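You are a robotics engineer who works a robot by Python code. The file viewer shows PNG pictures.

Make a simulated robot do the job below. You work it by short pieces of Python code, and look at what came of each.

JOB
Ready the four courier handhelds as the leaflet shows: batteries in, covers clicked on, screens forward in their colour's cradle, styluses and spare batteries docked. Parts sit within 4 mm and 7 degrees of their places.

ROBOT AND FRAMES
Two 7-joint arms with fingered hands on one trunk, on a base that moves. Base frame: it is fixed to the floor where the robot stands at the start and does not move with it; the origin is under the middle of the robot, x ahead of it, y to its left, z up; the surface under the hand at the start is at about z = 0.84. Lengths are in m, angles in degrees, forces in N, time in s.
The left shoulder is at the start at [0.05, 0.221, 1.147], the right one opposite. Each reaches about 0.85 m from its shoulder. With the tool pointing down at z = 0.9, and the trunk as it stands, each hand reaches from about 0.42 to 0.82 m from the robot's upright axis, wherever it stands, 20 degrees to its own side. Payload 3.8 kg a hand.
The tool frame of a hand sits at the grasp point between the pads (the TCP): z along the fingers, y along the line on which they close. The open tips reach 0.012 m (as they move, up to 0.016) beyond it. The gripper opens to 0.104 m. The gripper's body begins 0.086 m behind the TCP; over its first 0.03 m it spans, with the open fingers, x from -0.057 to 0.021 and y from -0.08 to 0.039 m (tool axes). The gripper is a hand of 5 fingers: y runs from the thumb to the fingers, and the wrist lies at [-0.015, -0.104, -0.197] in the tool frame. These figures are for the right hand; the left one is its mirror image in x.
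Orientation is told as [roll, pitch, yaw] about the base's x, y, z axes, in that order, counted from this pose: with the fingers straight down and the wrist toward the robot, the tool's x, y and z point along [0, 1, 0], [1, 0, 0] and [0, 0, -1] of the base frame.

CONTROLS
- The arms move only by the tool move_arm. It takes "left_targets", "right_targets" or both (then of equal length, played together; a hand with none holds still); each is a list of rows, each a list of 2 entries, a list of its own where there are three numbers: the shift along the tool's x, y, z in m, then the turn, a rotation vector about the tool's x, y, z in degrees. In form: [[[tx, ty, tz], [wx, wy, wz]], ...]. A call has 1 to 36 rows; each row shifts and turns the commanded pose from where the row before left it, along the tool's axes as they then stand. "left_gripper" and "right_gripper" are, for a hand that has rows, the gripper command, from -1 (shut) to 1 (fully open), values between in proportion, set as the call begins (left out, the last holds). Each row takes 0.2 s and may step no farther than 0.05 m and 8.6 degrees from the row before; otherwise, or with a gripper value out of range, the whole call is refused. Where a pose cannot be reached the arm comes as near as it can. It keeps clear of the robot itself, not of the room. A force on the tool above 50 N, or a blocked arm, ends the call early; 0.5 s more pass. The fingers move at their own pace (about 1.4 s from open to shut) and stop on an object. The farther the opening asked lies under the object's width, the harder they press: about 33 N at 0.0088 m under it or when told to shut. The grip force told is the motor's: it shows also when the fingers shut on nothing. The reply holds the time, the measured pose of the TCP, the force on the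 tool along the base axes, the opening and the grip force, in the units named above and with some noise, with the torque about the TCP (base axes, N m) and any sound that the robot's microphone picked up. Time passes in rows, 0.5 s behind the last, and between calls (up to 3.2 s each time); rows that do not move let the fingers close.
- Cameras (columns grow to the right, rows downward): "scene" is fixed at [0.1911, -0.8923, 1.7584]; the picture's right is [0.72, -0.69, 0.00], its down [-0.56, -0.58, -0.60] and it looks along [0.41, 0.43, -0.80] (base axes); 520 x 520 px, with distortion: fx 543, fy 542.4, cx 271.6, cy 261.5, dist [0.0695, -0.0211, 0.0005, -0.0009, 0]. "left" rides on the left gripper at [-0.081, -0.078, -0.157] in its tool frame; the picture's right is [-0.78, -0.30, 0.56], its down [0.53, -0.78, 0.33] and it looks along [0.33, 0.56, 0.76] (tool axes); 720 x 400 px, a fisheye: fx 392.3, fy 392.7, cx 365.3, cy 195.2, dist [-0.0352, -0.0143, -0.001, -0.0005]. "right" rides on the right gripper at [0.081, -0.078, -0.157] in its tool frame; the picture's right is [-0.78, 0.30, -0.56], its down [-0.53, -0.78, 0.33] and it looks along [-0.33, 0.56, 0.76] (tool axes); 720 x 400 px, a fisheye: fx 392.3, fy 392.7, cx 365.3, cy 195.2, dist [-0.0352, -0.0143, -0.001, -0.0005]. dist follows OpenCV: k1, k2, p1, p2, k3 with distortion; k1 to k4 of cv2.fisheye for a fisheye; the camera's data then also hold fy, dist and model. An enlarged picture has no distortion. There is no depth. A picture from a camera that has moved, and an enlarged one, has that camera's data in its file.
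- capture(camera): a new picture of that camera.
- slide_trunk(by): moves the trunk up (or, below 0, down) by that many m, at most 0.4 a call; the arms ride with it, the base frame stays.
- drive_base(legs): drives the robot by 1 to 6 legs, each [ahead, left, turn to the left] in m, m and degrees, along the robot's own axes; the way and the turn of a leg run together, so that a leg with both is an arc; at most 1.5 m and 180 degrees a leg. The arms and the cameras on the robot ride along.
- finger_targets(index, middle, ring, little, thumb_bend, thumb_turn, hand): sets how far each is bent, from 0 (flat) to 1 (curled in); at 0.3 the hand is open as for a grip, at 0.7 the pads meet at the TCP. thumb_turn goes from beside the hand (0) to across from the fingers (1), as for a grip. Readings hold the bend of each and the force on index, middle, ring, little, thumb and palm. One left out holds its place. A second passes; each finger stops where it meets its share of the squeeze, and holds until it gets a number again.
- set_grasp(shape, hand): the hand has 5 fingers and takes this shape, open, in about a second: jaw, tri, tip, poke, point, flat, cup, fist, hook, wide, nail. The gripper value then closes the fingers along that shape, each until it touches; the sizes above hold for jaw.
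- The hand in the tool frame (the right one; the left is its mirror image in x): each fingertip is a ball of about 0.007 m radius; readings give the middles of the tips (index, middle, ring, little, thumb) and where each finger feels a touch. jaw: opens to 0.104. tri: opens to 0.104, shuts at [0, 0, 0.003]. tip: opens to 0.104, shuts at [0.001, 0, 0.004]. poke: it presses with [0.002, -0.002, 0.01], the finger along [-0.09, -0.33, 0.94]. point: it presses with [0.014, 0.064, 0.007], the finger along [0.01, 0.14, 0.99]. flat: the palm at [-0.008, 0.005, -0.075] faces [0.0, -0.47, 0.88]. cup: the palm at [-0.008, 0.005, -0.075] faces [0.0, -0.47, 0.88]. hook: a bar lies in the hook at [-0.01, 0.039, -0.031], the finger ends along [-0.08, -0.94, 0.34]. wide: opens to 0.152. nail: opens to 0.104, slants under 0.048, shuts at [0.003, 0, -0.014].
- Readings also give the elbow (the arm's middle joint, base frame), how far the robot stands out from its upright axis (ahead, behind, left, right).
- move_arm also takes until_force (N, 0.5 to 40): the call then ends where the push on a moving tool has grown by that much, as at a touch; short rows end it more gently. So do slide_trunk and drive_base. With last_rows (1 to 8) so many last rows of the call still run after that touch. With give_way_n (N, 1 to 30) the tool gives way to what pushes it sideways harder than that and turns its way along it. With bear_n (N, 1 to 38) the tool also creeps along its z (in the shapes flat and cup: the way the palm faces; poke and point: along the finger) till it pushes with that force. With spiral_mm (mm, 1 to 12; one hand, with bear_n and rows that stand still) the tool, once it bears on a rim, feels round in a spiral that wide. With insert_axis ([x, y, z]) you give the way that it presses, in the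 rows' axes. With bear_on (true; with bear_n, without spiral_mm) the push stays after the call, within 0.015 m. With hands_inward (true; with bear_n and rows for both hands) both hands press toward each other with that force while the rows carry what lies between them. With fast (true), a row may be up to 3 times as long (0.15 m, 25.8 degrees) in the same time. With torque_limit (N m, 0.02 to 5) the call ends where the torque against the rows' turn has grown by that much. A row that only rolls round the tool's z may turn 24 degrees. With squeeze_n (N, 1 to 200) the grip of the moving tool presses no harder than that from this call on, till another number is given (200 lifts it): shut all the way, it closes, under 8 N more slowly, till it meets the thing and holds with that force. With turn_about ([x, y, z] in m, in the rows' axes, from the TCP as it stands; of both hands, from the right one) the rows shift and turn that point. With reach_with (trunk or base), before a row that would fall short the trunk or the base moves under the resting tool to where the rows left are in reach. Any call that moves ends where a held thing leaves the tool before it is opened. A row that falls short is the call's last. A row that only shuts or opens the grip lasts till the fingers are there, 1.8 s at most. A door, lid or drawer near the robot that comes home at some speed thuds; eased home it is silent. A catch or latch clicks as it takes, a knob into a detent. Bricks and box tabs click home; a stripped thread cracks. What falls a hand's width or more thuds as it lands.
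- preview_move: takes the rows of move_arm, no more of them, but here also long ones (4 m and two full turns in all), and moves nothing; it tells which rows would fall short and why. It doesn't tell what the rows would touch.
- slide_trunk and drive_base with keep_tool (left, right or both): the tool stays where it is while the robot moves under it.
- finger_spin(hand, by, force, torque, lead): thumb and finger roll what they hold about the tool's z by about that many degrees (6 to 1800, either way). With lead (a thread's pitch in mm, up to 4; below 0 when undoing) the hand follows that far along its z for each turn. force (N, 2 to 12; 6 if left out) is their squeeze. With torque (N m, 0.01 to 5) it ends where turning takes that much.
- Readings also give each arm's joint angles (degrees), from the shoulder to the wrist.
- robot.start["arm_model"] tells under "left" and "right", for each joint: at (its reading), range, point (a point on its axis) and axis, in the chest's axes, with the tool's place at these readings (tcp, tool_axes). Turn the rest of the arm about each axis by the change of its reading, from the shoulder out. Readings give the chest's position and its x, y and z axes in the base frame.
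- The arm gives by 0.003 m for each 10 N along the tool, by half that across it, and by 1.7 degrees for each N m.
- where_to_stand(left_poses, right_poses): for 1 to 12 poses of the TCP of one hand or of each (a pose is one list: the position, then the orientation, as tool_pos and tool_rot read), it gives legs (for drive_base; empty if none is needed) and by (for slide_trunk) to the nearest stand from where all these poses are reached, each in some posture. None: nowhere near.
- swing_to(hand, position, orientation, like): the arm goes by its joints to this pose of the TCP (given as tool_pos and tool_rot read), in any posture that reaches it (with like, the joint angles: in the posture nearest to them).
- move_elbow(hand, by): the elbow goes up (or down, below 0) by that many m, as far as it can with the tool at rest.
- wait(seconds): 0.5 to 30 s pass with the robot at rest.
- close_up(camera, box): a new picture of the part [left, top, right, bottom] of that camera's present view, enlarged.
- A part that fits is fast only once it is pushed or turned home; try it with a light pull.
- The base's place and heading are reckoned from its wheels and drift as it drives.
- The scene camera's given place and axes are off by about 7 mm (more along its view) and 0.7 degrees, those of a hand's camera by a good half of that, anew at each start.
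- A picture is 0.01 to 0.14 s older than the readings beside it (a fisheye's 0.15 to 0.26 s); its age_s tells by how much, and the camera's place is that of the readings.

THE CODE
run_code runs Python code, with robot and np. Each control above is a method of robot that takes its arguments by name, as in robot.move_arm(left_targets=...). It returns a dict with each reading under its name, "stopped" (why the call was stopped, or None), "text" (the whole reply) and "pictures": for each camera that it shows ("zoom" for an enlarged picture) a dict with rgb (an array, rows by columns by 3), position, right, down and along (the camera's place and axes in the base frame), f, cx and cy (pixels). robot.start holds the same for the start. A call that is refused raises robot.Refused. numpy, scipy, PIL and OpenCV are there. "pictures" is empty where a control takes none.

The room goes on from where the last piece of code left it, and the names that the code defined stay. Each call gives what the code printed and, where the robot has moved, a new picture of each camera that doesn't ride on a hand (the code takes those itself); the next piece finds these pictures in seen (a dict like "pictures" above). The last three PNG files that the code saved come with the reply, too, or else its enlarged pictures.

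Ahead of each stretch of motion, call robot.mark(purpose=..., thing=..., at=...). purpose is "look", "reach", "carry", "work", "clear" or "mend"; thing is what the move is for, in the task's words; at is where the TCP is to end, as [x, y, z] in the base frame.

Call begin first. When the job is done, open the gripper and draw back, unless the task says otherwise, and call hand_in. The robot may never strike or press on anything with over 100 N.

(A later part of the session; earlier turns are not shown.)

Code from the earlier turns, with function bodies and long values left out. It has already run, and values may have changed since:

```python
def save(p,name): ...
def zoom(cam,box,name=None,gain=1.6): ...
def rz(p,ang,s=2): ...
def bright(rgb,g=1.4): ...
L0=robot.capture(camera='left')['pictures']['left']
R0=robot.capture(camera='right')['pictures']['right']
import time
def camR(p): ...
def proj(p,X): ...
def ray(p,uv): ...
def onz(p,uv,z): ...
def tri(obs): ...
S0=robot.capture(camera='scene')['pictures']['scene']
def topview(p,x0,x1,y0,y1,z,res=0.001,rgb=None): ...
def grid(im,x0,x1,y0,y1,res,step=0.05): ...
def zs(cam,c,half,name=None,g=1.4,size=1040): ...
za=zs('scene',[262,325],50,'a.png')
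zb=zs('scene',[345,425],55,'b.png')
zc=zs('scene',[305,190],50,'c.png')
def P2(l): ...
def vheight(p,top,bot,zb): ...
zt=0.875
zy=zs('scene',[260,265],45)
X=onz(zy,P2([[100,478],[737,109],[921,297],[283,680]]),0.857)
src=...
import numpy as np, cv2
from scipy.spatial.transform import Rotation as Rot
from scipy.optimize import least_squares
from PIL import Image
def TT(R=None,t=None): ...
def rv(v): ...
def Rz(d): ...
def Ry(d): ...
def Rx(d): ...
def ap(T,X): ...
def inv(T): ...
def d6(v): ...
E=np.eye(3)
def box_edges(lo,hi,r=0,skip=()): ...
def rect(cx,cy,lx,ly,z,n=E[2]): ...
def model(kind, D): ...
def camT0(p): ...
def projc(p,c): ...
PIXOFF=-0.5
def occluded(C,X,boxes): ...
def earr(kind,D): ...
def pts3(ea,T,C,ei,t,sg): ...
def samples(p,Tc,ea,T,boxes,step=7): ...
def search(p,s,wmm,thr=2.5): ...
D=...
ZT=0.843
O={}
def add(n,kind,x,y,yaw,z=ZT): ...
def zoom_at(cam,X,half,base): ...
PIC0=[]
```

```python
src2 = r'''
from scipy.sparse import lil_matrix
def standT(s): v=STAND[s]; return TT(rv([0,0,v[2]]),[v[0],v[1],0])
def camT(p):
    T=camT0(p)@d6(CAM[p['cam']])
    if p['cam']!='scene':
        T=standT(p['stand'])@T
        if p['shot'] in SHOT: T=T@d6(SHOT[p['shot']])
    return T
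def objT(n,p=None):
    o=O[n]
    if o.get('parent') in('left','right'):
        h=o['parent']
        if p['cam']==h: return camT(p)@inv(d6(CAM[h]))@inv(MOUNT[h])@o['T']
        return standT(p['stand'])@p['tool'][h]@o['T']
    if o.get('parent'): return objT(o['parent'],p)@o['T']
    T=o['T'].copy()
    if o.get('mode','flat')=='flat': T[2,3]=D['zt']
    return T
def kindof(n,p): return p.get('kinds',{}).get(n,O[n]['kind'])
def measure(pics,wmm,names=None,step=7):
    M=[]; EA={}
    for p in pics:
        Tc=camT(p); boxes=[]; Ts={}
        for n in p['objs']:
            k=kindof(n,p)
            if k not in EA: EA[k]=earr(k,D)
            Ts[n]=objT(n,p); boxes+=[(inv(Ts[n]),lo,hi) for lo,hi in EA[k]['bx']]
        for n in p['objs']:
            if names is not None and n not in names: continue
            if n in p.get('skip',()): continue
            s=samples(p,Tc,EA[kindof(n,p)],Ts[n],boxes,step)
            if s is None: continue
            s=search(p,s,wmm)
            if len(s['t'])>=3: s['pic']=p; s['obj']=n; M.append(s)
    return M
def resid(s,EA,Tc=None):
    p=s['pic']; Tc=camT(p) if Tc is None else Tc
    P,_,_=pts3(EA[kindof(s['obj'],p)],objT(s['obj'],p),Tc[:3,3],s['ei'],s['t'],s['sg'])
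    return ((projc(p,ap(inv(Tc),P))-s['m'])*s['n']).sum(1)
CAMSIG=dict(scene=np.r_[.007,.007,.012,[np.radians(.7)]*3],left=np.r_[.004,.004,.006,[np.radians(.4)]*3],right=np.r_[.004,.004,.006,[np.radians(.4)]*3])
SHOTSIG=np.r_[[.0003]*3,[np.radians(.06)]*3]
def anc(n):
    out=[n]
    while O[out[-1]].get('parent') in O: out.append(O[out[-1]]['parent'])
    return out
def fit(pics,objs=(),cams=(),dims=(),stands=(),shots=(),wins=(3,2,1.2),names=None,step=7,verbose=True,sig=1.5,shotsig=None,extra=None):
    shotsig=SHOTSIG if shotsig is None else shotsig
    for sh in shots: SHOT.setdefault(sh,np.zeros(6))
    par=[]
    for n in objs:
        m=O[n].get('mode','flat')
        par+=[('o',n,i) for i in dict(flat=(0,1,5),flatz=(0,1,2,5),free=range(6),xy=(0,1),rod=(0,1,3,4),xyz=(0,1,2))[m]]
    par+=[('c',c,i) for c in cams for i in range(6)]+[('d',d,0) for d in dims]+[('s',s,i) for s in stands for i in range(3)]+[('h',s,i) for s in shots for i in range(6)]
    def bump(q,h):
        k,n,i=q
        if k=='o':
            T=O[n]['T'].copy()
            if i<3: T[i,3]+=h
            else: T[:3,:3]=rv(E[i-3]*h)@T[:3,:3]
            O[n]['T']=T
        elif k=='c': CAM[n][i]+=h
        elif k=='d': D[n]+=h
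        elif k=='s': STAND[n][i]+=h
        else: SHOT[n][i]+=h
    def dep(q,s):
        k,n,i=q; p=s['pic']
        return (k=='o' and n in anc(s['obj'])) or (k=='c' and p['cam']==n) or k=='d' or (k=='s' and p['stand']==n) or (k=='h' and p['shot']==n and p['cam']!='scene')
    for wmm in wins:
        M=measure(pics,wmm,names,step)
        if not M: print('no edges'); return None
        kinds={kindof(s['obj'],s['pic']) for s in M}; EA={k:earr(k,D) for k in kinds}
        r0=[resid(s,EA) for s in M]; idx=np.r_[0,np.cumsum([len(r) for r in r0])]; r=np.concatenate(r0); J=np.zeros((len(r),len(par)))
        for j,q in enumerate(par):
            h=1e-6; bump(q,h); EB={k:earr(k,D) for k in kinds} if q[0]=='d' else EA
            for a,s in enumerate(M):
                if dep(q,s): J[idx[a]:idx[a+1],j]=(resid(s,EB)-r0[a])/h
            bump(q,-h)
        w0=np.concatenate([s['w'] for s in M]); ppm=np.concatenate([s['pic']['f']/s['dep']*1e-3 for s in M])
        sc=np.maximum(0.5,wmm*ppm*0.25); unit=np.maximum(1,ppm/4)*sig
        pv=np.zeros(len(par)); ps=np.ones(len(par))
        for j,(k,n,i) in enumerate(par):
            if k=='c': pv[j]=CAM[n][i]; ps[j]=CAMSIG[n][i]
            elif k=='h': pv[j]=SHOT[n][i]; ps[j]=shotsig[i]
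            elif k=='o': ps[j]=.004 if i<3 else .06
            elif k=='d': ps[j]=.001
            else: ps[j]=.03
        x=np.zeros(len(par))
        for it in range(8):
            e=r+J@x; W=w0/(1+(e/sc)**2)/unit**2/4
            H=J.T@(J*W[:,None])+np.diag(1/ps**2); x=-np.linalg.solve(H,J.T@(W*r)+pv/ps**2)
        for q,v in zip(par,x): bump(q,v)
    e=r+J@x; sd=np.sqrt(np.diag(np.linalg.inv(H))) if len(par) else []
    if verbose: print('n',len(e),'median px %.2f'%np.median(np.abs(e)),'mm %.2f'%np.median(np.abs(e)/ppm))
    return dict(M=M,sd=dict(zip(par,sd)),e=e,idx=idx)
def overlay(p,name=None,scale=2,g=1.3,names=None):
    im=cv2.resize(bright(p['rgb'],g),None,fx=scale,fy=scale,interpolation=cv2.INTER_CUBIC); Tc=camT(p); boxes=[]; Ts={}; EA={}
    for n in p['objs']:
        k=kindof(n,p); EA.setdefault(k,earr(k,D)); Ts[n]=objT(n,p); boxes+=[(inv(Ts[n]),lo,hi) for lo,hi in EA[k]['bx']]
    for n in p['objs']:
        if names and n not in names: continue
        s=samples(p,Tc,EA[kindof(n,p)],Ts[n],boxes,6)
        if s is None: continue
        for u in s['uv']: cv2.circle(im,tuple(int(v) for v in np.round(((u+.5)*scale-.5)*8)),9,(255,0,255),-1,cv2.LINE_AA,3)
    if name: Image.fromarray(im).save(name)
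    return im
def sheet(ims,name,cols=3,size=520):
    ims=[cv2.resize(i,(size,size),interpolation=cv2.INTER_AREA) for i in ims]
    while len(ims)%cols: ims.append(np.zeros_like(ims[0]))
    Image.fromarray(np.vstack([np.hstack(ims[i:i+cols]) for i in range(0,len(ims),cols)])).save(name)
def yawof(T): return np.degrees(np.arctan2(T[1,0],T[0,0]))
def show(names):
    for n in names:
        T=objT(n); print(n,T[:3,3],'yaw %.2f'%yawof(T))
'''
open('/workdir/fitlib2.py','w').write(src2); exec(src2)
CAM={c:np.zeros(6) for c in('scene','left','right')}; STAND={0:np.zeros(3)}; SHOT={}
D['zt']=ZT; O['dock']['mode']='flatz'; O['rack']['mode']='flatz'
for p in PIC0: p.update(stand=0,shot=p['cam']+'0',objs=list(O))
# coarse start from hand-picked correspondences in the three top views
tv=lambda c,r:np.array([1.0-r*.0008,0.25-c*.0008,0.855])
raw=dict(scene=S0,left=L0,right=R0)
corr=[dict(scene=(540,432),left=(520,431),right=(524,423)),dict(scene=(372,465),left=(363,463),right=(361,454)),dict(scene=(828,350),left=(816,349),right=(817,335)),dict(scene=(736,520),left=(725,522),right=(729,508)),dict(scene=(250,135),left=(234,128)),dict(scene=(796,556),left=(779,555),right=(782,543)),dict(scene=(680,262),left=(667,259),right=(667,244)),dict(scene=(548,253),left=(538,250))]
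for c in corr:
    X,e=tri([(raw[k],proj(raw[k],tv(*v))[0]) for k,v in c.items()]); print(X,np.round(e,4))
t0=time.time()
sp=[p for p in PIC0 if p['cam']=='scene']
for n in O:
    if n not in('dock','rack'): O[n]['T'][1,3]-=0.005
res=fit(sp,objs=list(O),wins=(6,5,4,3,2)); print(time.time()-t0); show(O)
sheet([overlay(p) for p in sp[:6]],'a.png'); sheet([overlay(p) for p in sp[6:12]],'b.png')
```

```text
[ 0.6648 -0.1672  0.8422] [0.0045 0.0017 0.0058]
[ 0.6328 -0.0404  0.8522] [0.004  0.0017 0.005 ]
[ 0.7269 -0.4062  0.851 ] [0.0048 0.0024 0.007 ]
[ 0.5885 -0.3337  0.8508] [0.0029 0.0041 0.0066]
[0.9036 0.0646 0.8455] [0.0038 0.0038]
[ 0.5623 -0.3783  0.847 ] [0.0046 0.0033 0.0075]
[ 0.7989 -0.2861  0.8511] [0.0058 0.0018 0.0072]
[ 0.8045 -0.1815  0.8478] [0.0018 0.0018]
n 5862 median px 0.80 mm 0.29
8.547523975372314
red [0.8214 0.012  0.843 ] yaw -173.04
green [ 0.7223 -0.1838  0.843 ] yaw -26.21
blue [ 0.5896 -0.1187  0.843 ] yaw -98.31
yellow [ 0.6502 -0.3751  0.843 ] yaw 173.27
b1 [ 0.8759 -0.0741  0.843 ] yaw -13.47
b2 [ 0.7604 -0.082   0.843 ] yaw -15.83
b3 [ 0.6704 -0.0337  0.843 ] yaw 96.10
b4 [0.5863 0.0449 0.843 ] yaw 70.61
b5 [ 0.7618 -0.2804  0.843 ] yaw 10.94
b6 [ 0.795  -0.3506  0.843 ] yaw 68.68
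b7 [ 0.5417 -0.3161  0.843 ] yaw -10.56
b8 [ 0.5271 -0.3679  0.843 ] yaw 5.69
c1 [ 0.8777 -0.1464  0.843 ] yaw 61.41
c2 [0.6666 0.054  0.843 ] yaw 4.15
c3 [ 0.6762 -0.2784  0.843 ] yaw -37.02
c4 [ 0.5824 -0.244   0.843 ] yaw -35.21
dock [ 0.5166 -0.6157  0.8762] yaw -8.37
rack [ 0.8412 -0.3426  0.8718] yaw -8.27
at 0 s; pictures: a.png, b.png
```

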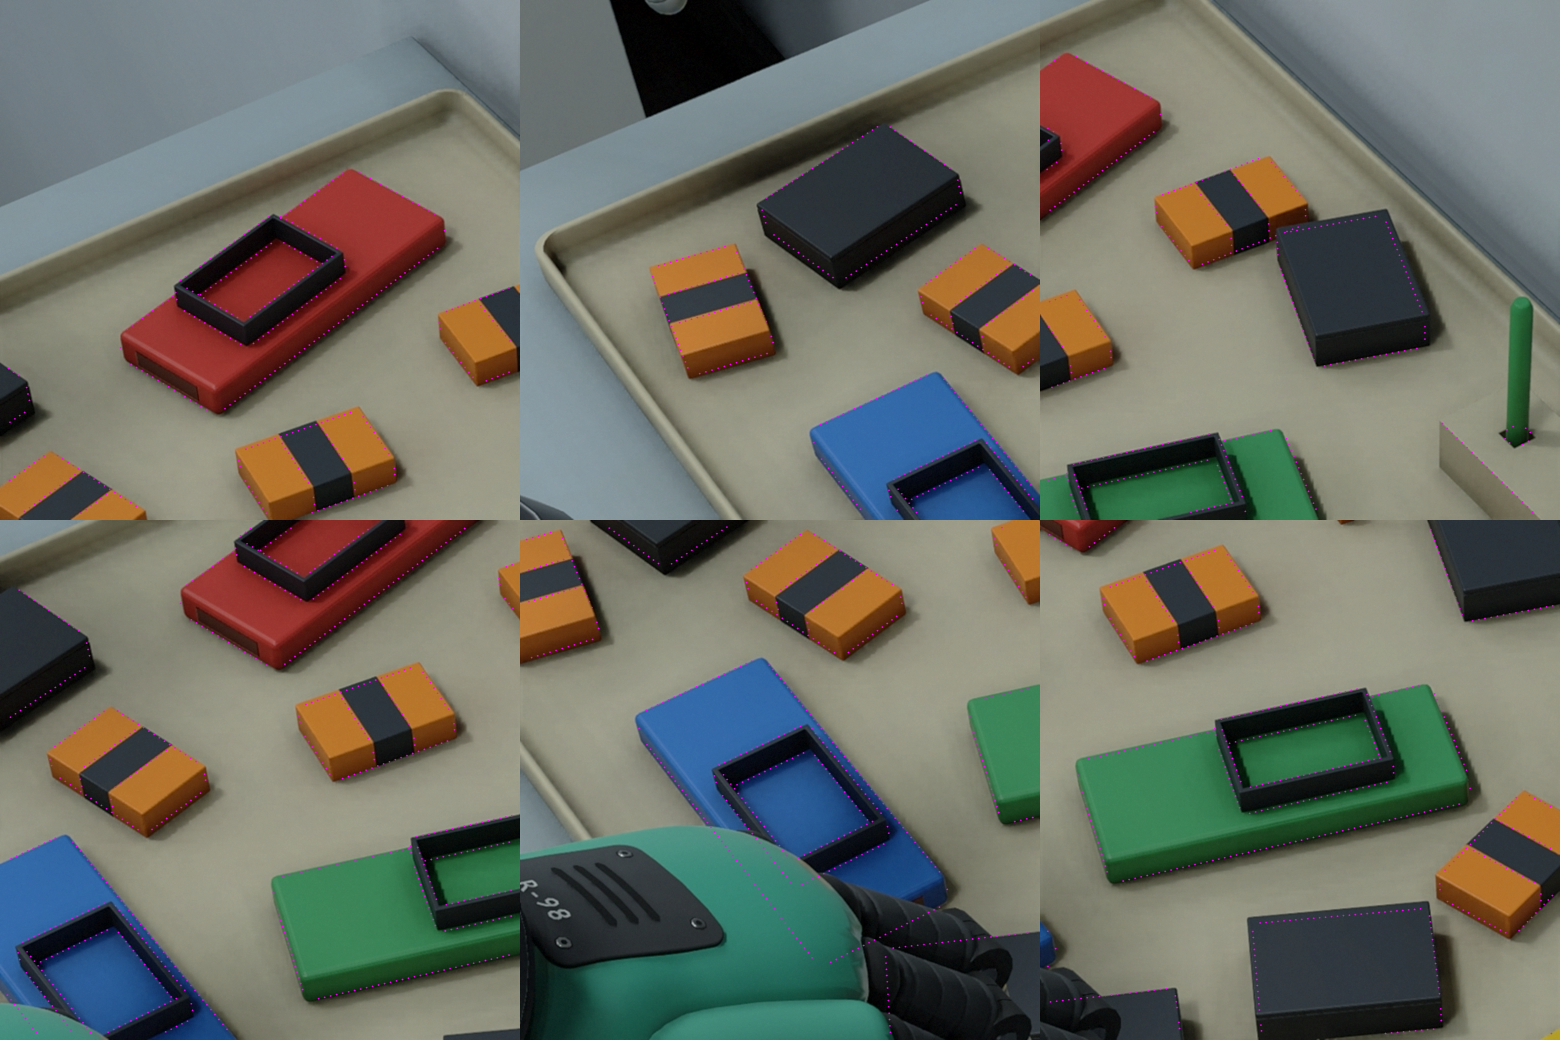

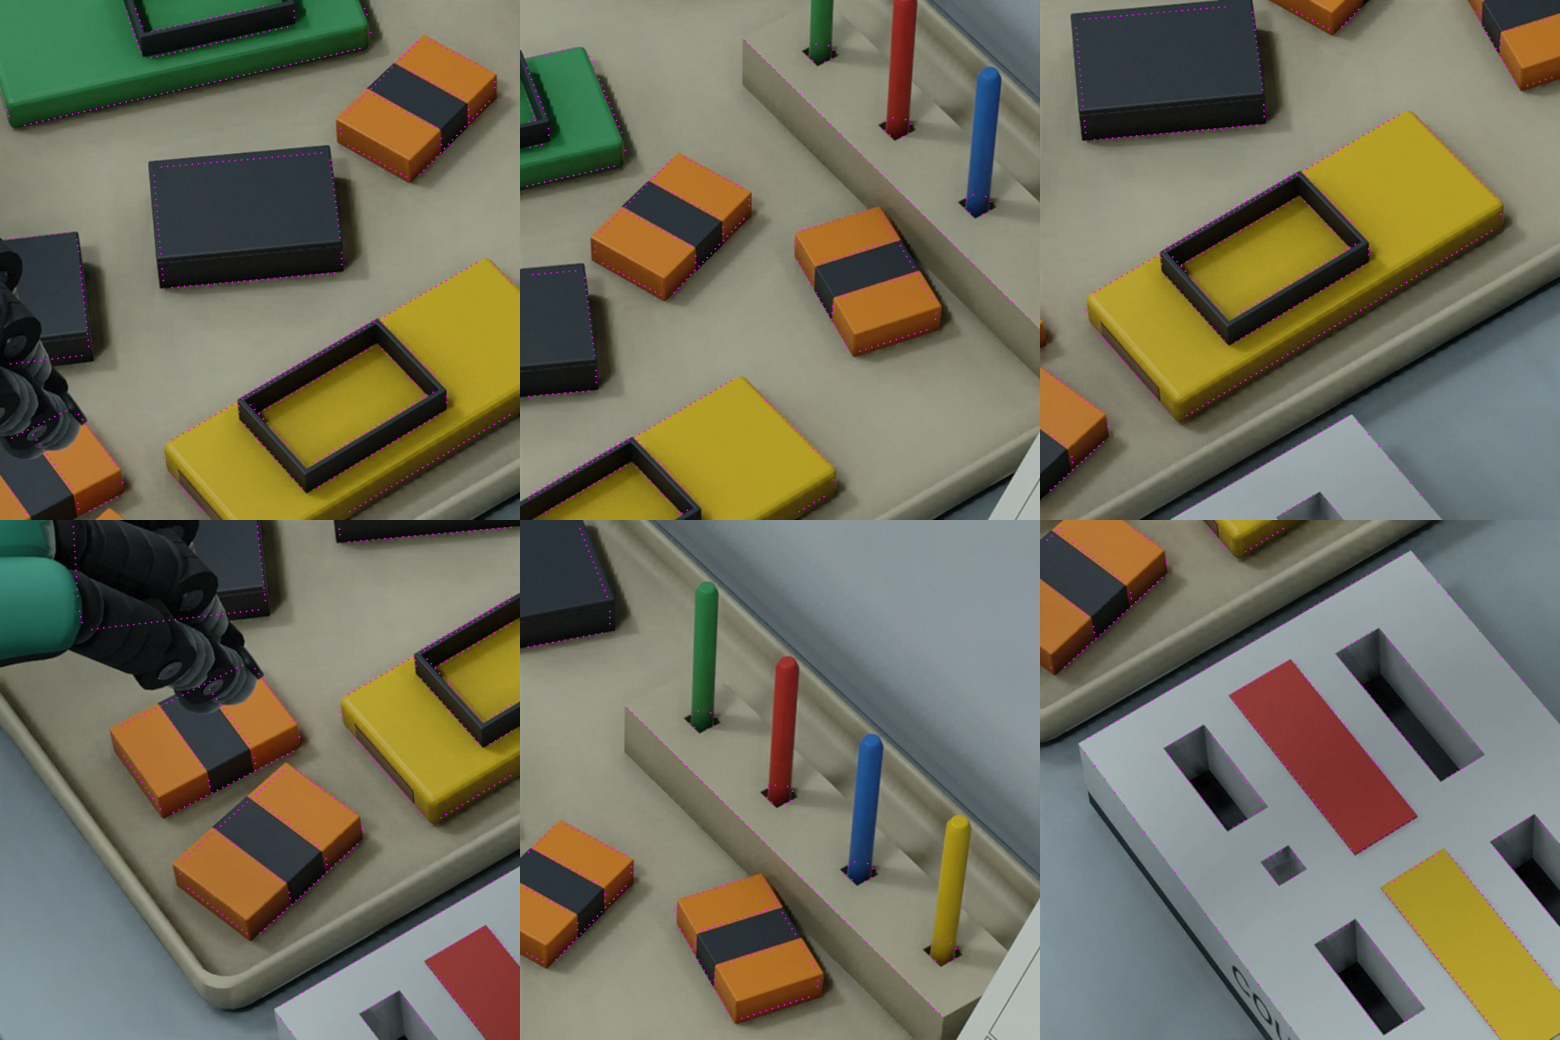

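```python
D['cL']=.068; D['cW']=.048
dimsA=['bL','bW','bH','bB','cL','cW','cH','hL','hW','hH','hr','fx','fL','fW','fH','ft']
dimsB=['dW','dL','dp','hsx','hsy','hsW','hsL','bsx','bsy','bsW','bsL','ssx','ssy','ssW','px','pW','pL','rp','rs','rW']
res=fit(sp,objs=list(O),dims=dimsA+dimsB,wins=(2.5,2,1.2))
# coarse hand-camera alignment from the hand-picked correspondences
def rayc(p,uv):
    Tc=camT(p); q=dict(p); q.update(position=Tc[:3,3],right=Tc[:3,0],down=Tc[:3,1],along=Tc[:3,2]); return q
for k in raw: raw[k].update(cam=k,stand=0,shot=k+'0')
uvs=[{k:proj(raw[k],tv(*v))[0] for k,v in c.items()} for c in corr]
def f(x):
    out=[]
    for i,k in enumerate(raw): CAM[k]=x[6*i:6*i+6].copy(); out+=list(CAM[k]/CAMSIG[k])
    for j,u in enumerate(uvs):
        X=np.r_[x[18+2*j:20+2*j],x[-1]]
        for k,uv in u.items():
            q=rayc(raw[k],0); out+=list(np.cross(X-q['position'],ray(q,uv)[0])/0.0012)
    return np.array(out)
x0=np.r_[np.zeros(18),np.ravel([tv(*c['scene'])[:2] for c in corr]),.852]
oldS=rayc(raw['scene'],0)
sol=least_squares(f,x0); f(sol.x); print(CAM,sol.x[-1],sol.cost)
newS=rayc(raw['scene'],0); dz=sol.x[-1]-(D['zt']+D['hH']-.001)
for n in O:
    X=objT(n)[:3,3]; O[n]['T'][:3,3]=onz(newS,proj(oldS,X),X[2]+dz)[0]
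D['zt']+=dz
res=fit(sp,objs=list(O),wins=(3,2))
res=fit([p for p in PIC0 if p['cam']!='scene'],cams=['left','right'],wins=(4,3,2))
res=fit(PIC0,objs=list(O),cams=list(CAM),dims=dimsA+dimsB+['zt'],wins=(2,1.5,1,1))
print(CAM); show(O); print({k:round(v*1000,2) for k,v in D.items()})
sheet([overlay(p) for p in PIC0[15:21]],'a.png'); sheet([overlay(p) for p in PIC0[27:33]],'b.png')
```

```text
n 6095 median px 0.15 mm 0.05
{'scene': array([-0.0033, -0.0026,  0.0003,  0.0032,  0.001 , -0.0022]), 'left': array([-0.0003, -0.0028,  0.0011, -0.0042,  0.0011, -0.0045]), 'right': array([-0.0012,  0.0023, -0.0006, -0.0053, -0.0038,  0.001 ])} 0.8525963675356587 13.642414731639981
n 6047 median px 0.35 mm 0.13
n 10219 median px 1.55 mm 0.53
n 17233 median px 0.17 mm 0.06
{'scene': array([ 0.0062,  0.0007,  0.0042,  0.0058, -0.0066, -0.0039]), 'left': array([-0.0019, -0.0005,  0.0053,  0.0007,  0.0045, -0.0043]), 'right': array([-0.005 , -0.001 ,  0.0011, -0.0073, -0.001 , -0.0024])}
red [0.8279 0.0267 0.837 ] yaw -172.45
green [ 0.7277 -0.1722  0.837 ] yaw -26.29
blue [ 0.5941 -0.1073  0.837 ] yaw -98.06
yellow [ 0.6567 -0.3668  0.837 ] yaw 173.67
b1 [ 0.8831 -0.0604  0.837 ] yaw -14.38
b2 [ 0.7671 -0.0676  0.837 ] yaw -15.55
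b3 [ 0.6753 -0.0213  0.837 ] yaw 96.87
b4 [0.5902 0.0581 0.837 ] yaw 69.96
b5 [ 0.7683 -0.2694  0.837 ] yaw 9.51
b6 [ 0.8028 -0.341   0.837 ] yaw 69.12
b7 [ 0.5467 -0.3065  0.837 ] yaw -9.49
b8 [ 0.5321 -0.3589  0.837 ] yaw 6.17
c1 [ 0.8872 -0.132   0.837 ] yaw 61.72
c2 [0.6703 0.0664 0.837 ] yaw 4.34
c3 [ 0.6831 -0.2665  0.837 ] yaw -36.55
c4 [ 0.5867 -0.2359  0.837 ] yaw -34.50
dock [ 0.5229 -0.6102  0.873 ] yaw -8.08
rack [ 0.8521 -0.329   0.8627] yaw -8.08
{'bL': np.float64(55.7), 'bW': np.float64(35.78), 'bH': np.float64(14.1), 'bB': np.float64(16.95), 'cL': np.float64(68.48), 'cW': np.float64(48.54), 'cH': np.float64(17.48), 'cz': 0.0, 'hL': np.float64(144.98), 'hW': np.float64(57.64), 'hH': np.float64(16.4), 'hr': np.float64(3.11), 'fx': np.float64(13.87), 'fL': np.float64(61.18), 'fW': np.float64(41.15), 'fH': np.float64(11.13), 'ft': np.float64(1.85), 'dW': np.float64(130.12), 'dL': np.float64(356.37), 'dp': np.float64(86.11), 'hsx': np.float64(30.03), 'hsy': np.float64(-0.02), 'hsW': np.float64(17.46), 'hsL': np.float64(59.49), 'bsx': np.float64(-36.05), 'bsy': np.float64(13.03), 'bsW': np.float64(15.42), 'bsL': np.float64(37.47), 'ssx': np.float64(-36.02), 'ssy': np.float64(-26.0), 'ssW': np.float64(10.44), 'px': np.float64(-3.91), 'py': 0, 'pW': np.float64(24.45), 'pL': np.float64(72.38), 'sr': 4.0, 'sL': 94.0, 'rp': np.float64(50.07), 'rs': np.float64(10.76), 'rW': np.float64(40.5), 'rL': 200.0, 'rH': 25.0, 'zt': np.float64(837.01)}
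at 0 s; pictures: a.png, b.png
```

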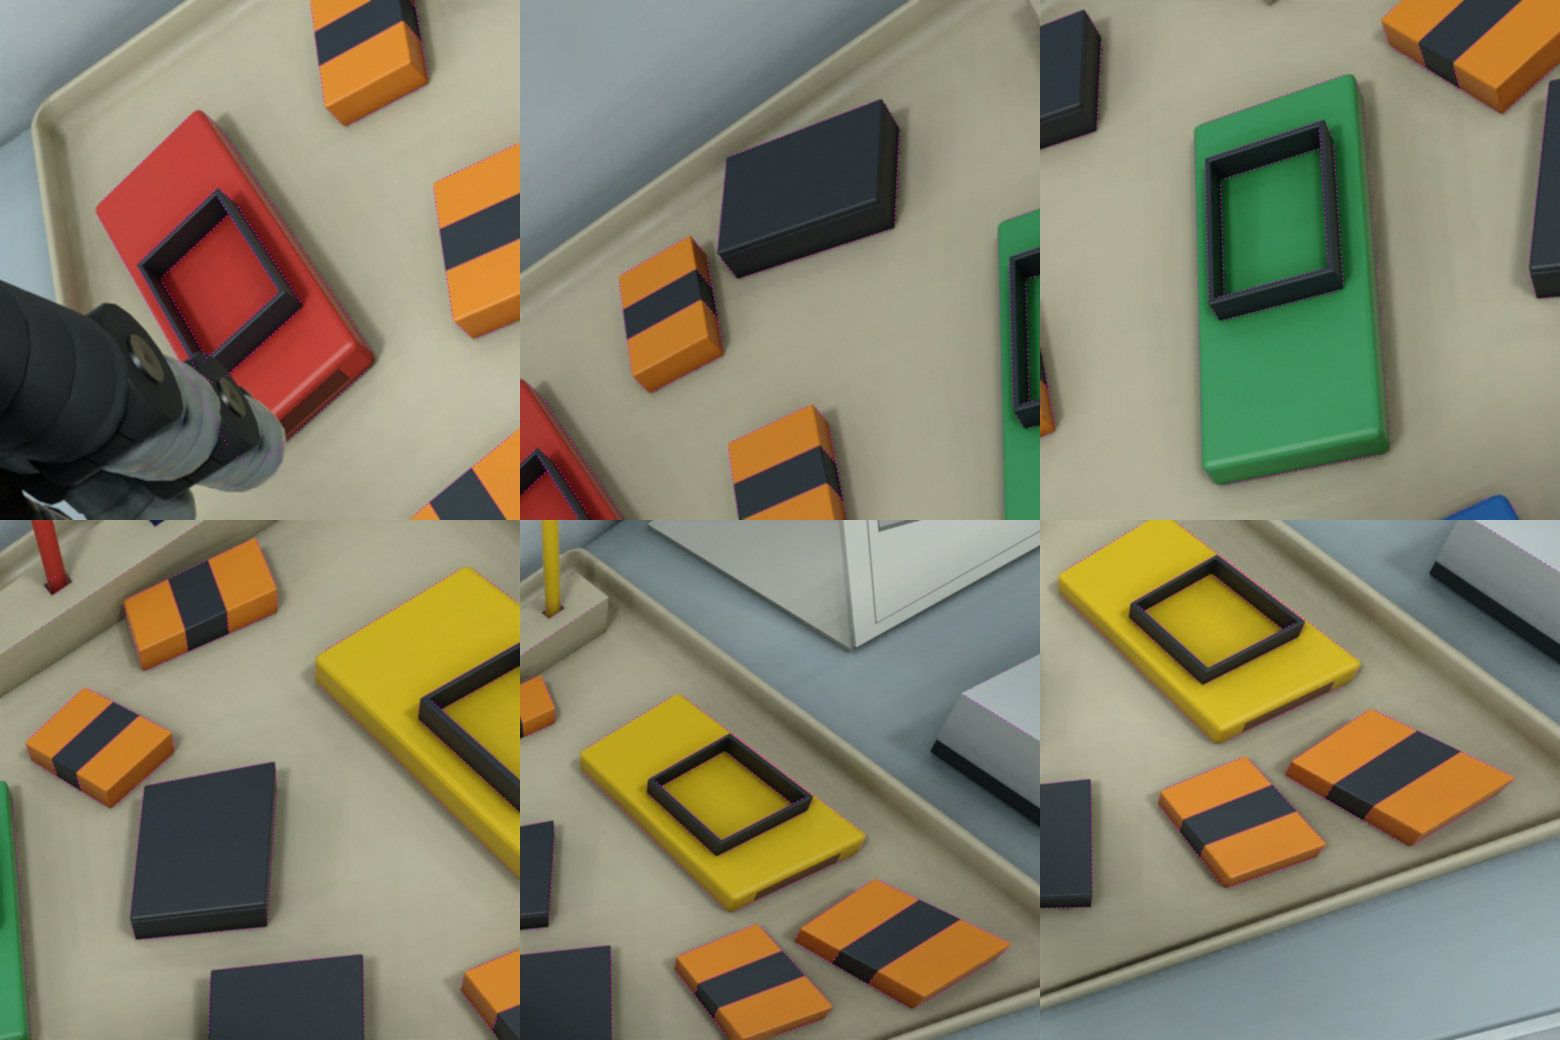

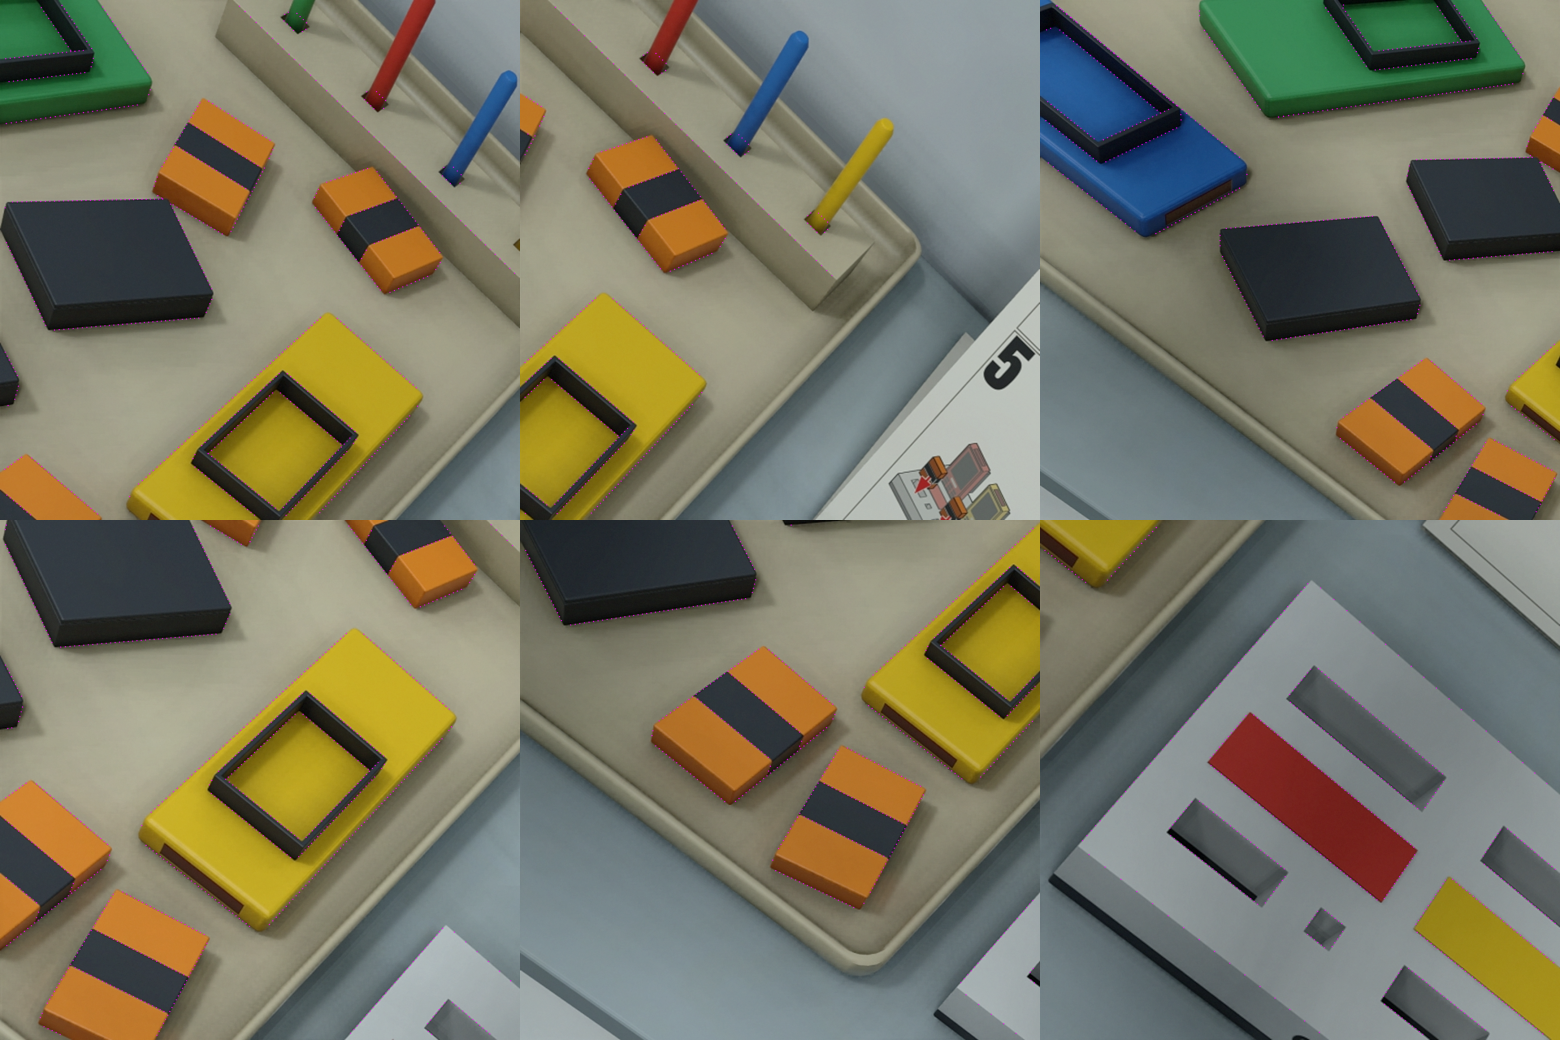

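```python
z1=zs('scene',[430,90],90,'a.png'); 
z2=zs('scene',[110,410],108,'b.png',g=2)
Sc=rayc(raw['scene'],0); Rc=rayc(raw['right'],0); Lc=rayc(raw['left'],0)
TAB=TT(Rz(-8.08),[0,0,0])
def tb(X): return ap(inv(TAB),X)
print('wall/table edge',tb(onz(Sc,[[226,87],[505,405]],0.835)))
print('table front',tb(onz(Sc,[[55,158],[300,519],[190,358]],0.835)))
print('tray rim',tb(onz(Sc,[[90,157],[233,96],[205,313]],0.85)))
for nm,a,b in [('leaflet TL',(381,153),(868/2,0/2)),('leaflet BL',(307,278),(614/2,254/2))]:
    X,e=tri([(Sc,a),(Rc,b)]); print(nm,X,tb(X),e)
print('leaflet BR',tb(onz(Sc,[[463,444]],0.84)))
for n in O: print(n,tb(objT(n)[:3,3]),round(yawof(objT(n))+8.08,1))
for z in (1.2,1.3,1.4,1.5): print(z,tb(onz(Sc,[[385,0],[519,84]],z)))
```

```text
wall/table edge [[ 0.964   0.2748  0.835 ]
 [ 0.8686 -0.7838  0.835 ]]
table front [[ 0.4693  0.2719  0.835 ]
 [ 0.466  -0.7247  0.835 ]
 [ 0.4637 -0.3884  0.835 ]]
tray rim [[ 0.5363  0.2096  0.85  ]
 [ 0.9477  0.2123  0.85  ]
 [ 0.5333 -0.3292  0.85  ]]
leaflet TL [ 0.8428 -0.4926  1.0879] [ 0.9036 -0.3693  1.0879] [0.00588463636767315, 0.005884636367673127]
leaflet BL [ 0.6921 -0.4728  0.8365] [ 0.7517 -0.3708  0.8365] [0.0001466953628706569, 0.0001466953628705798]
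leaflet BR [[ 0.7557 -0.7897  0.84  ]]
red [0.8159 0.1428 0.837 ] -164.4
green [ 0.7447 -0.0682  0.837 ] -18.2
blue [ 0.6032 -0.0228  0.837 ] -90.0
yellow [ 0.7018 -0.2708  0.837 ] 181.8
b1 [0.8828 0.0643 0.837 ] -6.3
b2 [0.769  0.0409 0.837 ] -7.5
b3 [0.6716 0.0738 0.837 ] 105.0
b4 [0.5762 0.1405 0.837 ] 78.0
b5 [ 0.7985 -0.1587  0.837 ] 17.6
b6 [ 0.8428 -0.2248  0.837 ] 77.2
b7 [ 0.5843 -0.2266  0.837 ] -1.4
b8 [ 0.5773 -0.2806  0.837 ] 14.3
c1 [ 0.897 -0.006  0.837] 69.8
c2 [0.6543 0.1599 0.837 ] 12.4
c3 [ 0.7137 -0.1678  0.837 ] -28.5
c4 [ 0.614  -0.1511  0.837 ] -26.4
dock [ 0.6034 -0.5306  0.873 ] -0.0
rack [ 0.8898 -0.206   0.8627] -0.0
1.2 [[ 1.1098 -0.1233  1.2   ]
 [ 1.1054 -0.454   1.2   ]]
1.3 [[ 0.9676 -0.2559  1.3   ]
 [ 0.9639 -0.5269  1.3   ]]
1.4 [[ 0.8253 -0.3885  1.4   ]
 [ 0.8225 -0.5999  1.4   ]]
1.5 [[ 0.683  -0.5211  1.5   ]
 [ 0.681  -0.6729  1.5   ]]
at 0 s; pictures: a.png, b.png
```

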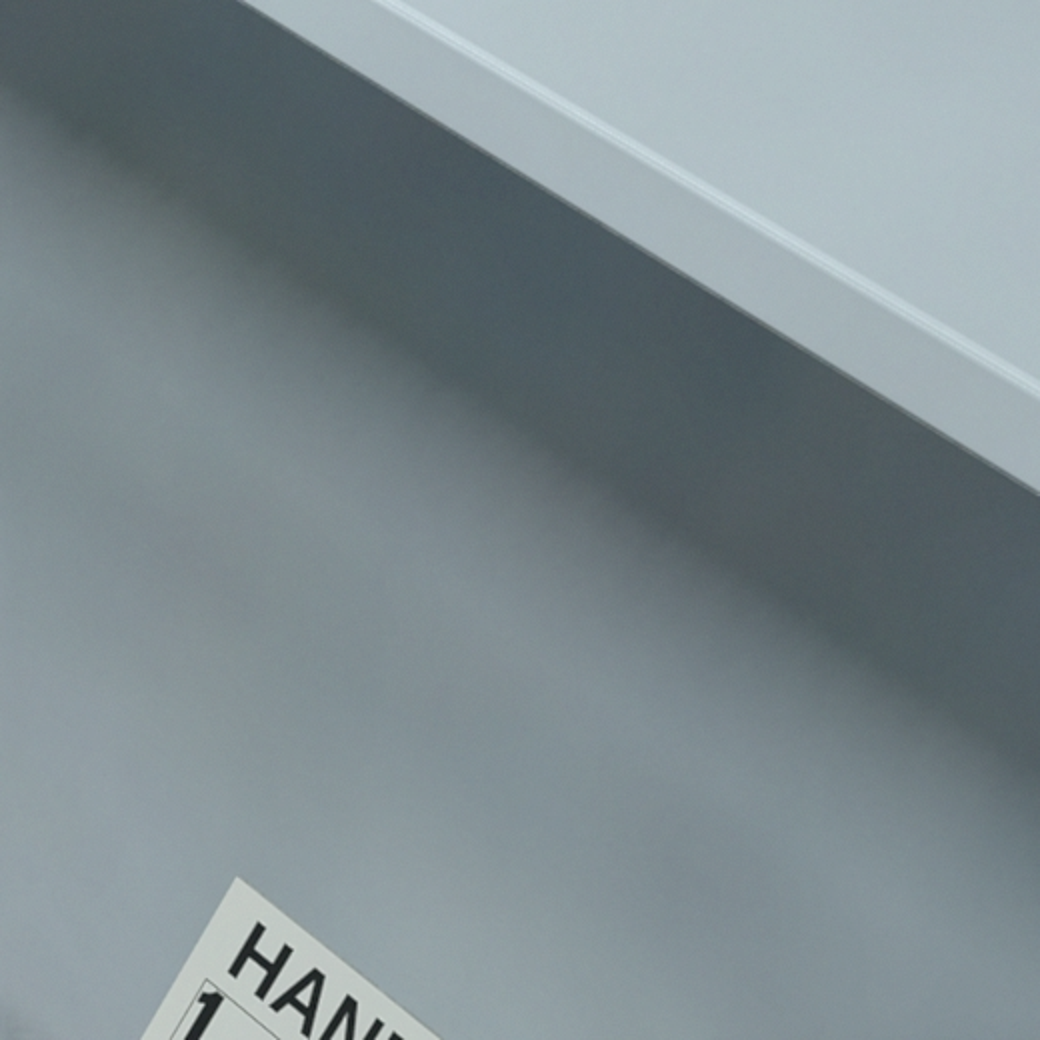

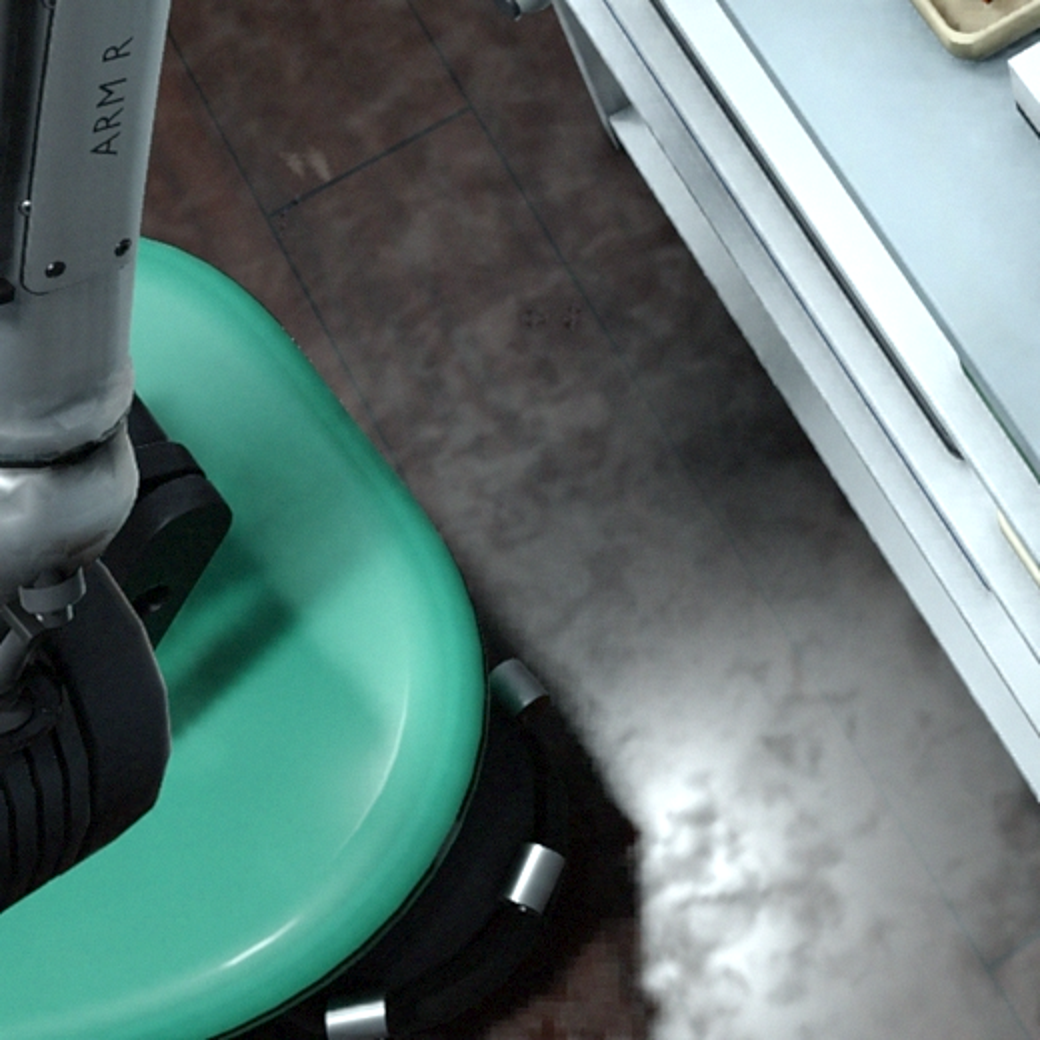

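```python
src3=r'''
AM=robot.start['arm_model']
R00=np.array([[0,1,0],[1,0,0],[0,0,-1.]]).T
def rpy2R(r): return Rot.from_euler('xyz',r,degrees=True).as_matrix()@R00
def R2rpy(R): return Rot.from_matrix(R@R00.T).as_euler('xyz',degrees=True)
def ortho(R): u,_,v=np.linalg.svd(R); return u@v
def chestT(r): return TT(ortho(np.array(r['chest axes']).T),r['chest position'])
def rod(a,t):
    K=np.array([[0,-a[2],a[1]],[a[2],0,-a[0]],[-a[1],a[0],0]]); return E+np.sin(t)*K+(1-np.cos(t))*K@K
ARM={h:dict(at=np.array(AM[h]['at']),rg=np.array(AM[h]['range']),p=np.array(AM[h]['point']),a=np.array([np.array(a)/np.linalg.norm(a) for a in AM[h]['axis']]),T=TT(ortho(np.array(AM[h]['tool_axes']).T),AM[h]['tcp'])) for h in AM}
def fk(h,q):
    A=ARM[h]; R=E; t=np.zeros(3); ps=[]; axs=[]
    for i in range(7):
        ps.append(R@A['p'][i]+t); axs.append(R@A['a'][i]); Ri=rod(A['a'][i],np.radians(q[i]-A['at'][i]))
        t=R@(A['p'][i]-Ri@A['p'][i])+t; R=R@Ri
    return TT(R,t)@A['T'],np.array(ps),np.array(axs)
def ik(h,T,q0,n=60,center=0.0):
    A=ARM[h]; q=np.array(q0,float); lo,hi=A['rg'][:,0],A['rg'][:,1]
    for it in range(n):
        F,ps,axs=fk(h,q); e=np.r_[T[:3,3]-F[:3,3],0.3*Rot.from_matrix(T[:3,:3]@F[:3,:3].T).as_rotvec()]
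        if np.linalg.norm(e)<2e-4 and (center==0 or it>n*0.6): break
        J=np.r_[np.cross(axs,F[:3,3]-ps).T,0.3*axs.T]; w=np.ones(7)
        for k in range(3):
            Jw=J*w; Ji=Jw.T@np.linalg.inv(Jw@Jw.T+2e-4*np.eye(6)); dq=w*(Ji@e)
            if center and it<n*0.6:
                g=np.exp(-(q-lo)/15)-np.exp(-(hi-q)/15); dq+=center*w*((np.eye(7)-Ji@Jw)@g)
            bad=((q<=lo)&(dq<0))|((q>=hi)&(dq>0))
            if not bad.any(): break
            w[bad]=0
        dq=np.degrees(dq); dq*=min(1,20/(np.abs(dq).max()+1e-9)); q=np.clip(q+dq,lo,hi)
    F,ps,axs=fk(h,q); err=np.linalg.norm(np.r_[T[:3,3]-F[:3,3],0.3*Rot.from_matrix(T[:3,:3]@F[:3,:3].T).as_rotvec()])
    return q,err,float(np.minimum(q-lo,hi-q).min()),ps
def toolT(r,h): return TT(rpy2R(r[h+'_tool_rot']),r[h+'_tool_pos'])
'''
open('/workdir/kin.py','w').write(src3); exec(src3)
C0=chestT(robot.start)
for h in ARM:
    F,ps,_=fk(h,robot.start[h+'_joint angles']); print(h,(C0@F)[:3,3],robot.start[h+'_tool_pos'],R2rpy((C0@F)[:3,:3])); print(ap(C0,ps))
MOUNT={}
for h,p in (('left',L0),('right',R0)): MOUNT[h]=inv(toolT(robot.start,h))@camT0(p); print(MOUNT[h])
print('base outline'); 
zq=rayc(z2,0)
for z in (0.2,0.28): print(z,onz(zq,P2([[150,238],[300,350],[440,530],[485,680]]),z))
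print('wheel',onz(zq,P2([[540,690],[560,860]]),0.1))
print('cabinet low',tb(onz(zq,P2([[615,130],[1030,790]]),0.1)),tb(onz(zq,P2([[615,130],[1030,790]]),0.2)))
```

```text
left [ 0.4934 -0.0548  1.0972] [0.4935, -0.0544, 1.0961] [0.0538 0.0873 0.0168]
[[ 0.0501  0.1514  1.1473]
 [ 0.0501  0.2205  1.1473]
 [ 0.1357  0.2299  1.131 ]
 [ 0.3411  0.2281  1.1094]
 [ 0.3765  0.1421  1.1664]
 [ 0.3892 -0.0399  1.2945]
 [ 0.4223 -0.0399  1.2506]]
right [ 0.3642 -0.481   1.1829] [0.3644, -0.4803, 1.1818] [-0.0206 -0.0468 -0.0666]
[[ 0.0501 -0.1527  1.1473]
 [ 0.0501 -0.2217  1.1474]
 [ 0.055  -0.3068  1.1267]
 [ 0.0828 -0.51    1.1026]
 [ 0.1438 -0.5251  1.1917]
 [ 0.2596 -0.4959  1.3801]
 [ 0.2927 -0.4959  1.3362]]
[[-0.7752  0.5358  0.3346 -0.0825]
 [-0.2973 -0.7769  0.555  -0.0777]
 [ 0.5573  0.3308  0.7616 -0.1582]
 [ 0.      0.      0.      1.    ]]
[[-0.7757 -0.5357 -0.3336  0.0819]
 [ 0.2965 -0.776   0.5567 -0.078 ]
 [-0.5571  0.333   0.7608 -0.1563]
 [ 0.      0.      0.      1.    ]]
base outline
0.2 [[ 0.2082  0.2164  0.2   ]
 [ 0.2381  0.0787  0.2   ]
 [ 0.2381 -0.0848  0.2   ]
 [ 0.2074 -0.1819  0.2   ]]
0.28 [[ 0.2076  0.1592  0.28  ]
 [ 0.236   0.0286  0.28  ]
 [ 0.236  -0.1265  0.28  ]
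 [ 0.2069 -0.2186  0.28  ]]
wheel [[ 0.2296 -0.165   0.1   ]
 [ 0.181  -0.2597  0.1   ]]
cabinet low [[ 0.4696  0.205   0.1   ]
 [ 0.4682 -0.36    0.1   ]] [[ 0.4606  0.1407  0.2   ]
 [ 0.4593 -0.3902  0.2   ]]
at 0 s; pictures: none, as the robot has not moved
```

```python
for i in range(5):
    r=robot.capture(camera='left'); p=r['pictures']['left']; print(p['position'],p['along'],p['age_s'],[k for k in r if k not in('pictures',)])
print(r['text'])
r=robot.preview_move(left_targets=[[[0,0.3,0.2],[0,0,0]]]); print(r)
print(robot.where_to_stand(left_poses=[[[0.88,-0.13,0.85],[0,0,0]]]))
```

```text
[ 0.4155 -0.1369  1.2542] [ 0.5564  0.3346 -0.7606] 0.246 ['stopped', 'text', 'taken']
[ 0.4155 -0.1369  1.2542] [ 0.5564  0.3346 -0.7606] 0.246 ['stopped', 'text', 'taken']
[ 0.4155 -0.1369  1.2542] [ 0.5564  0.3346 -0.7606] 0.246 ['stopped', 'text', 'taken']
[ 0.4155 -0.1369  1.2542] [ 0.5564  0.3346 -0.7606] 0.246 ['stopped', 'text', 'taken']
[ 0.4155 -0.1369  1.2542] [ 0.5564  0.3346 -0.7606] 0.246 ['stopped', 'text', 'taken']
taken
{'stopped': None, 'text': 'left hand would fall short: row 1 (row 1: the arm is stretched; short by 0.088 m and 0.0 degrees; no clear posture reaches the last pose from here; it does with the base 0.1 m ahead and 0.0 to the left and the trunk moved by -0.15; with reach_with the robot looks for a place from which the rows are in reach)\nleft fingertips at the last pose, as now bent (base frame): [[0.852, -0.06, 0.894], [0.853, -0.043, 0.893], [0.854, -0.026, 0.897], [0.851, -0.011, 0.916], [0.735, -0.054, 0.895]]', 'left hand would fall short': 'row 1 (row 1: the arm is stretched; short by 0.088 m and 0.0 degrees; no clear posture reaches the last pose from here; it does with the base 0.1 m ahead and 0.0 to the left and the trunk moved by -0.15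; with reach_with the robot looks for a place from which the rows are in reach)', 'left fingertips at the last pose, as now bent (base frame)': [[0.852, -0.06, 0.894], [0.853, -0.043, 0.893], [0.854, -0.026, 0.897], [0.851, -0.011, 0.916], [0.735, -0.054, 0.895]], 'pictures': {}}
Traceback (most recent call last):
  File "code14", line 6, in <module>
    print(robot.where_to_stand(left_poses=[[[0.88,-0.13,0.85],[0,0,0]]]))
          ~~~~~~~~~~~~~~~~~~~~^^^^^^^^^^^^^^^^^^^^^^^^^^^^^^^^^^^^^^^^^^
Refused: a pose must be a list of 6 entries
at 0 s; pictures: scene
```

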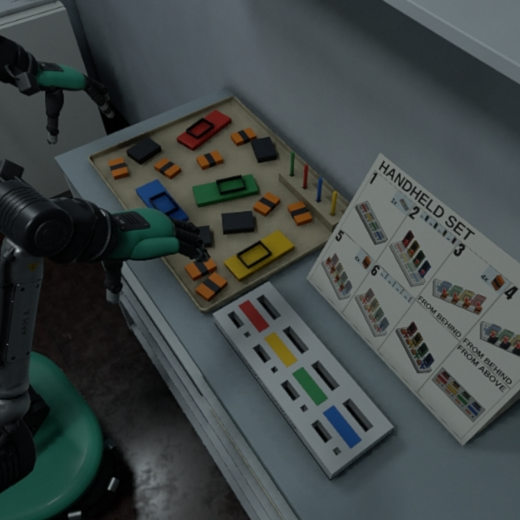

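```python
def toolR(h,psi,a=0,pitch=0):
    return Rz(psi)@R00@Ry(-a if h=='right' else a)@Rx(pitch)
OT={n:inv(TAB)@objT(n) for n in O}
SEEDS={h:[np.array(s,float) for s in([60,40,-20,80,30,-80,0],[40,20,0,90,0,-60,60],[40,20,0,90,0,-60,-60],[70,70,30,70,70,-80,0],[70,70,-30,70,-70,-80,0],[60,30,-50,80,40,-90,100],[60,30,50,80,-40,-90,-100])] for h in ARM}
for h in ARM: print(h,robot.start[h+'_joint angles'])
def best(h,T,Cw,seeds=None):
    Tc=inv(Cw)@T; b=None
    for s in (seeds or SEEDS[h]):
        q,e,m,ps=ik(h,Tc,s,n=50,center=0.3); sc=m if e<1e-3 else -e*1000
        if b is None or sc>b[0]: b=(sc,q,ap(Cw,ps))
    return b
def chest(x,y,hd,dz=0,tilt=8.1,dx=0): return TT(Rz(hd),[x,y,0])@TT(Ry(tilt),[0.0108+dx,0,1.1527+dz])
SL={c:np.array([.6334,-.5306+(1.5-i)*.0861,.873]) for i,c in enumerate(['red','yellow','green','blue'])}
def hhpick(h,n,a=45):
    T=OT[n]; ya=yawof(T); return TT(toolR(h,ya+(90 if h=='left' else -90),a),ap(T,[.02,0,.012]))
def hhdock(h,n,a=45,up=0): return TT(toolR(h,-90 if h=='left' else 90,a-90),SL[n]+[0,0,.065+up])
t0=time.time()
for (x,y,dz) in [(0.12,-0.1,0),(0.12,-0.25,0),(0.12,-0.4,0),(0.12,-0.1,.12),(0.12,-0.25,.12),(0.12,-0.4,.12)]:
    Cw=chest(x,y,0,dz)
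    for h in ARM:
        print((x,y,dz),h,' '.join('%s %.0f/%.0f/%.0f'%(n,best(h,hhpick(h,n),Cw)[0],best(h,hhdock(h,n),Cw)[0],best(h,hhdock(h,n,up=.04),Cw)[0]) for n in SL))
print(time.time()-t0)
```

```text
left [87.3, 6.2, -54.5, 98.0, 41.0, -115.2, 64.4]
right [21.3, 76.0, 43.0, 107.3, 82.6, -111.2, 8.1]
(0.12, -0.1, 0) left red 61/-101/-99 yellow 32/-149/-146 green -134/-204/-201 blue 14/-263/-265
(0.12, -0.1, 0) right red -15/-26/-28 yellow 37/-54/-57 green -168/-89/-93 blue 17/-132/-139
(0.12, -0.25, 0) left red 66/-46/-43 yellow 41/-82/-70 green -86/-113/-110 blue 22/-161/-159
(0.12, -0.25, 0) right red -111/1/0 yellow 39/-10/-11 green -222/-33/-35 blue -8/-63/-66
(0.12, -0.4, 0) left red -3/-6/-3 yellow 35/-26/-22 green -70/-53/-52 blue 24/-82/-93
(0.12, -0.4, 0) right red -233/-6/-2 yellow 41/4/4 green -295/0/0 blue -85/-15/-16
(0.12, -0.1, 0.12) left red 61/-118/-111 yellow 26/-164/-157 green -164/-219/-211 blue 18/-277/-270
(0.12, -0.1, 0.12) right red -82/-45/-32 yellow 52/-68/-58 green -191/-100/-91 blue 0/-139/-132
(0.12, -0.25, 0.12) left red 45/-68/-59 yellow 53/-108/-102 green -123/-129/-122 blue 31/-177/-171
(0.12, -0.25, 0.12) right red -141/-22/-12 yellow 53/-31/-19 green -240/-51/-38 blue -53/-80/-66
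(0.12, -0.4, 0.12) left red -39/-31/-21 yellow 49/-47/-38 green -98/-77/-67 blue 39/-109/-100
(0.12, -0.4, 0.12) right red -267/-30/-20 yellow 36/-22/-12 green -311/-23/-15 blue -111/-33/-23
44.27146291732788
at 0 s; pictures: none, as the robot has not moved
```

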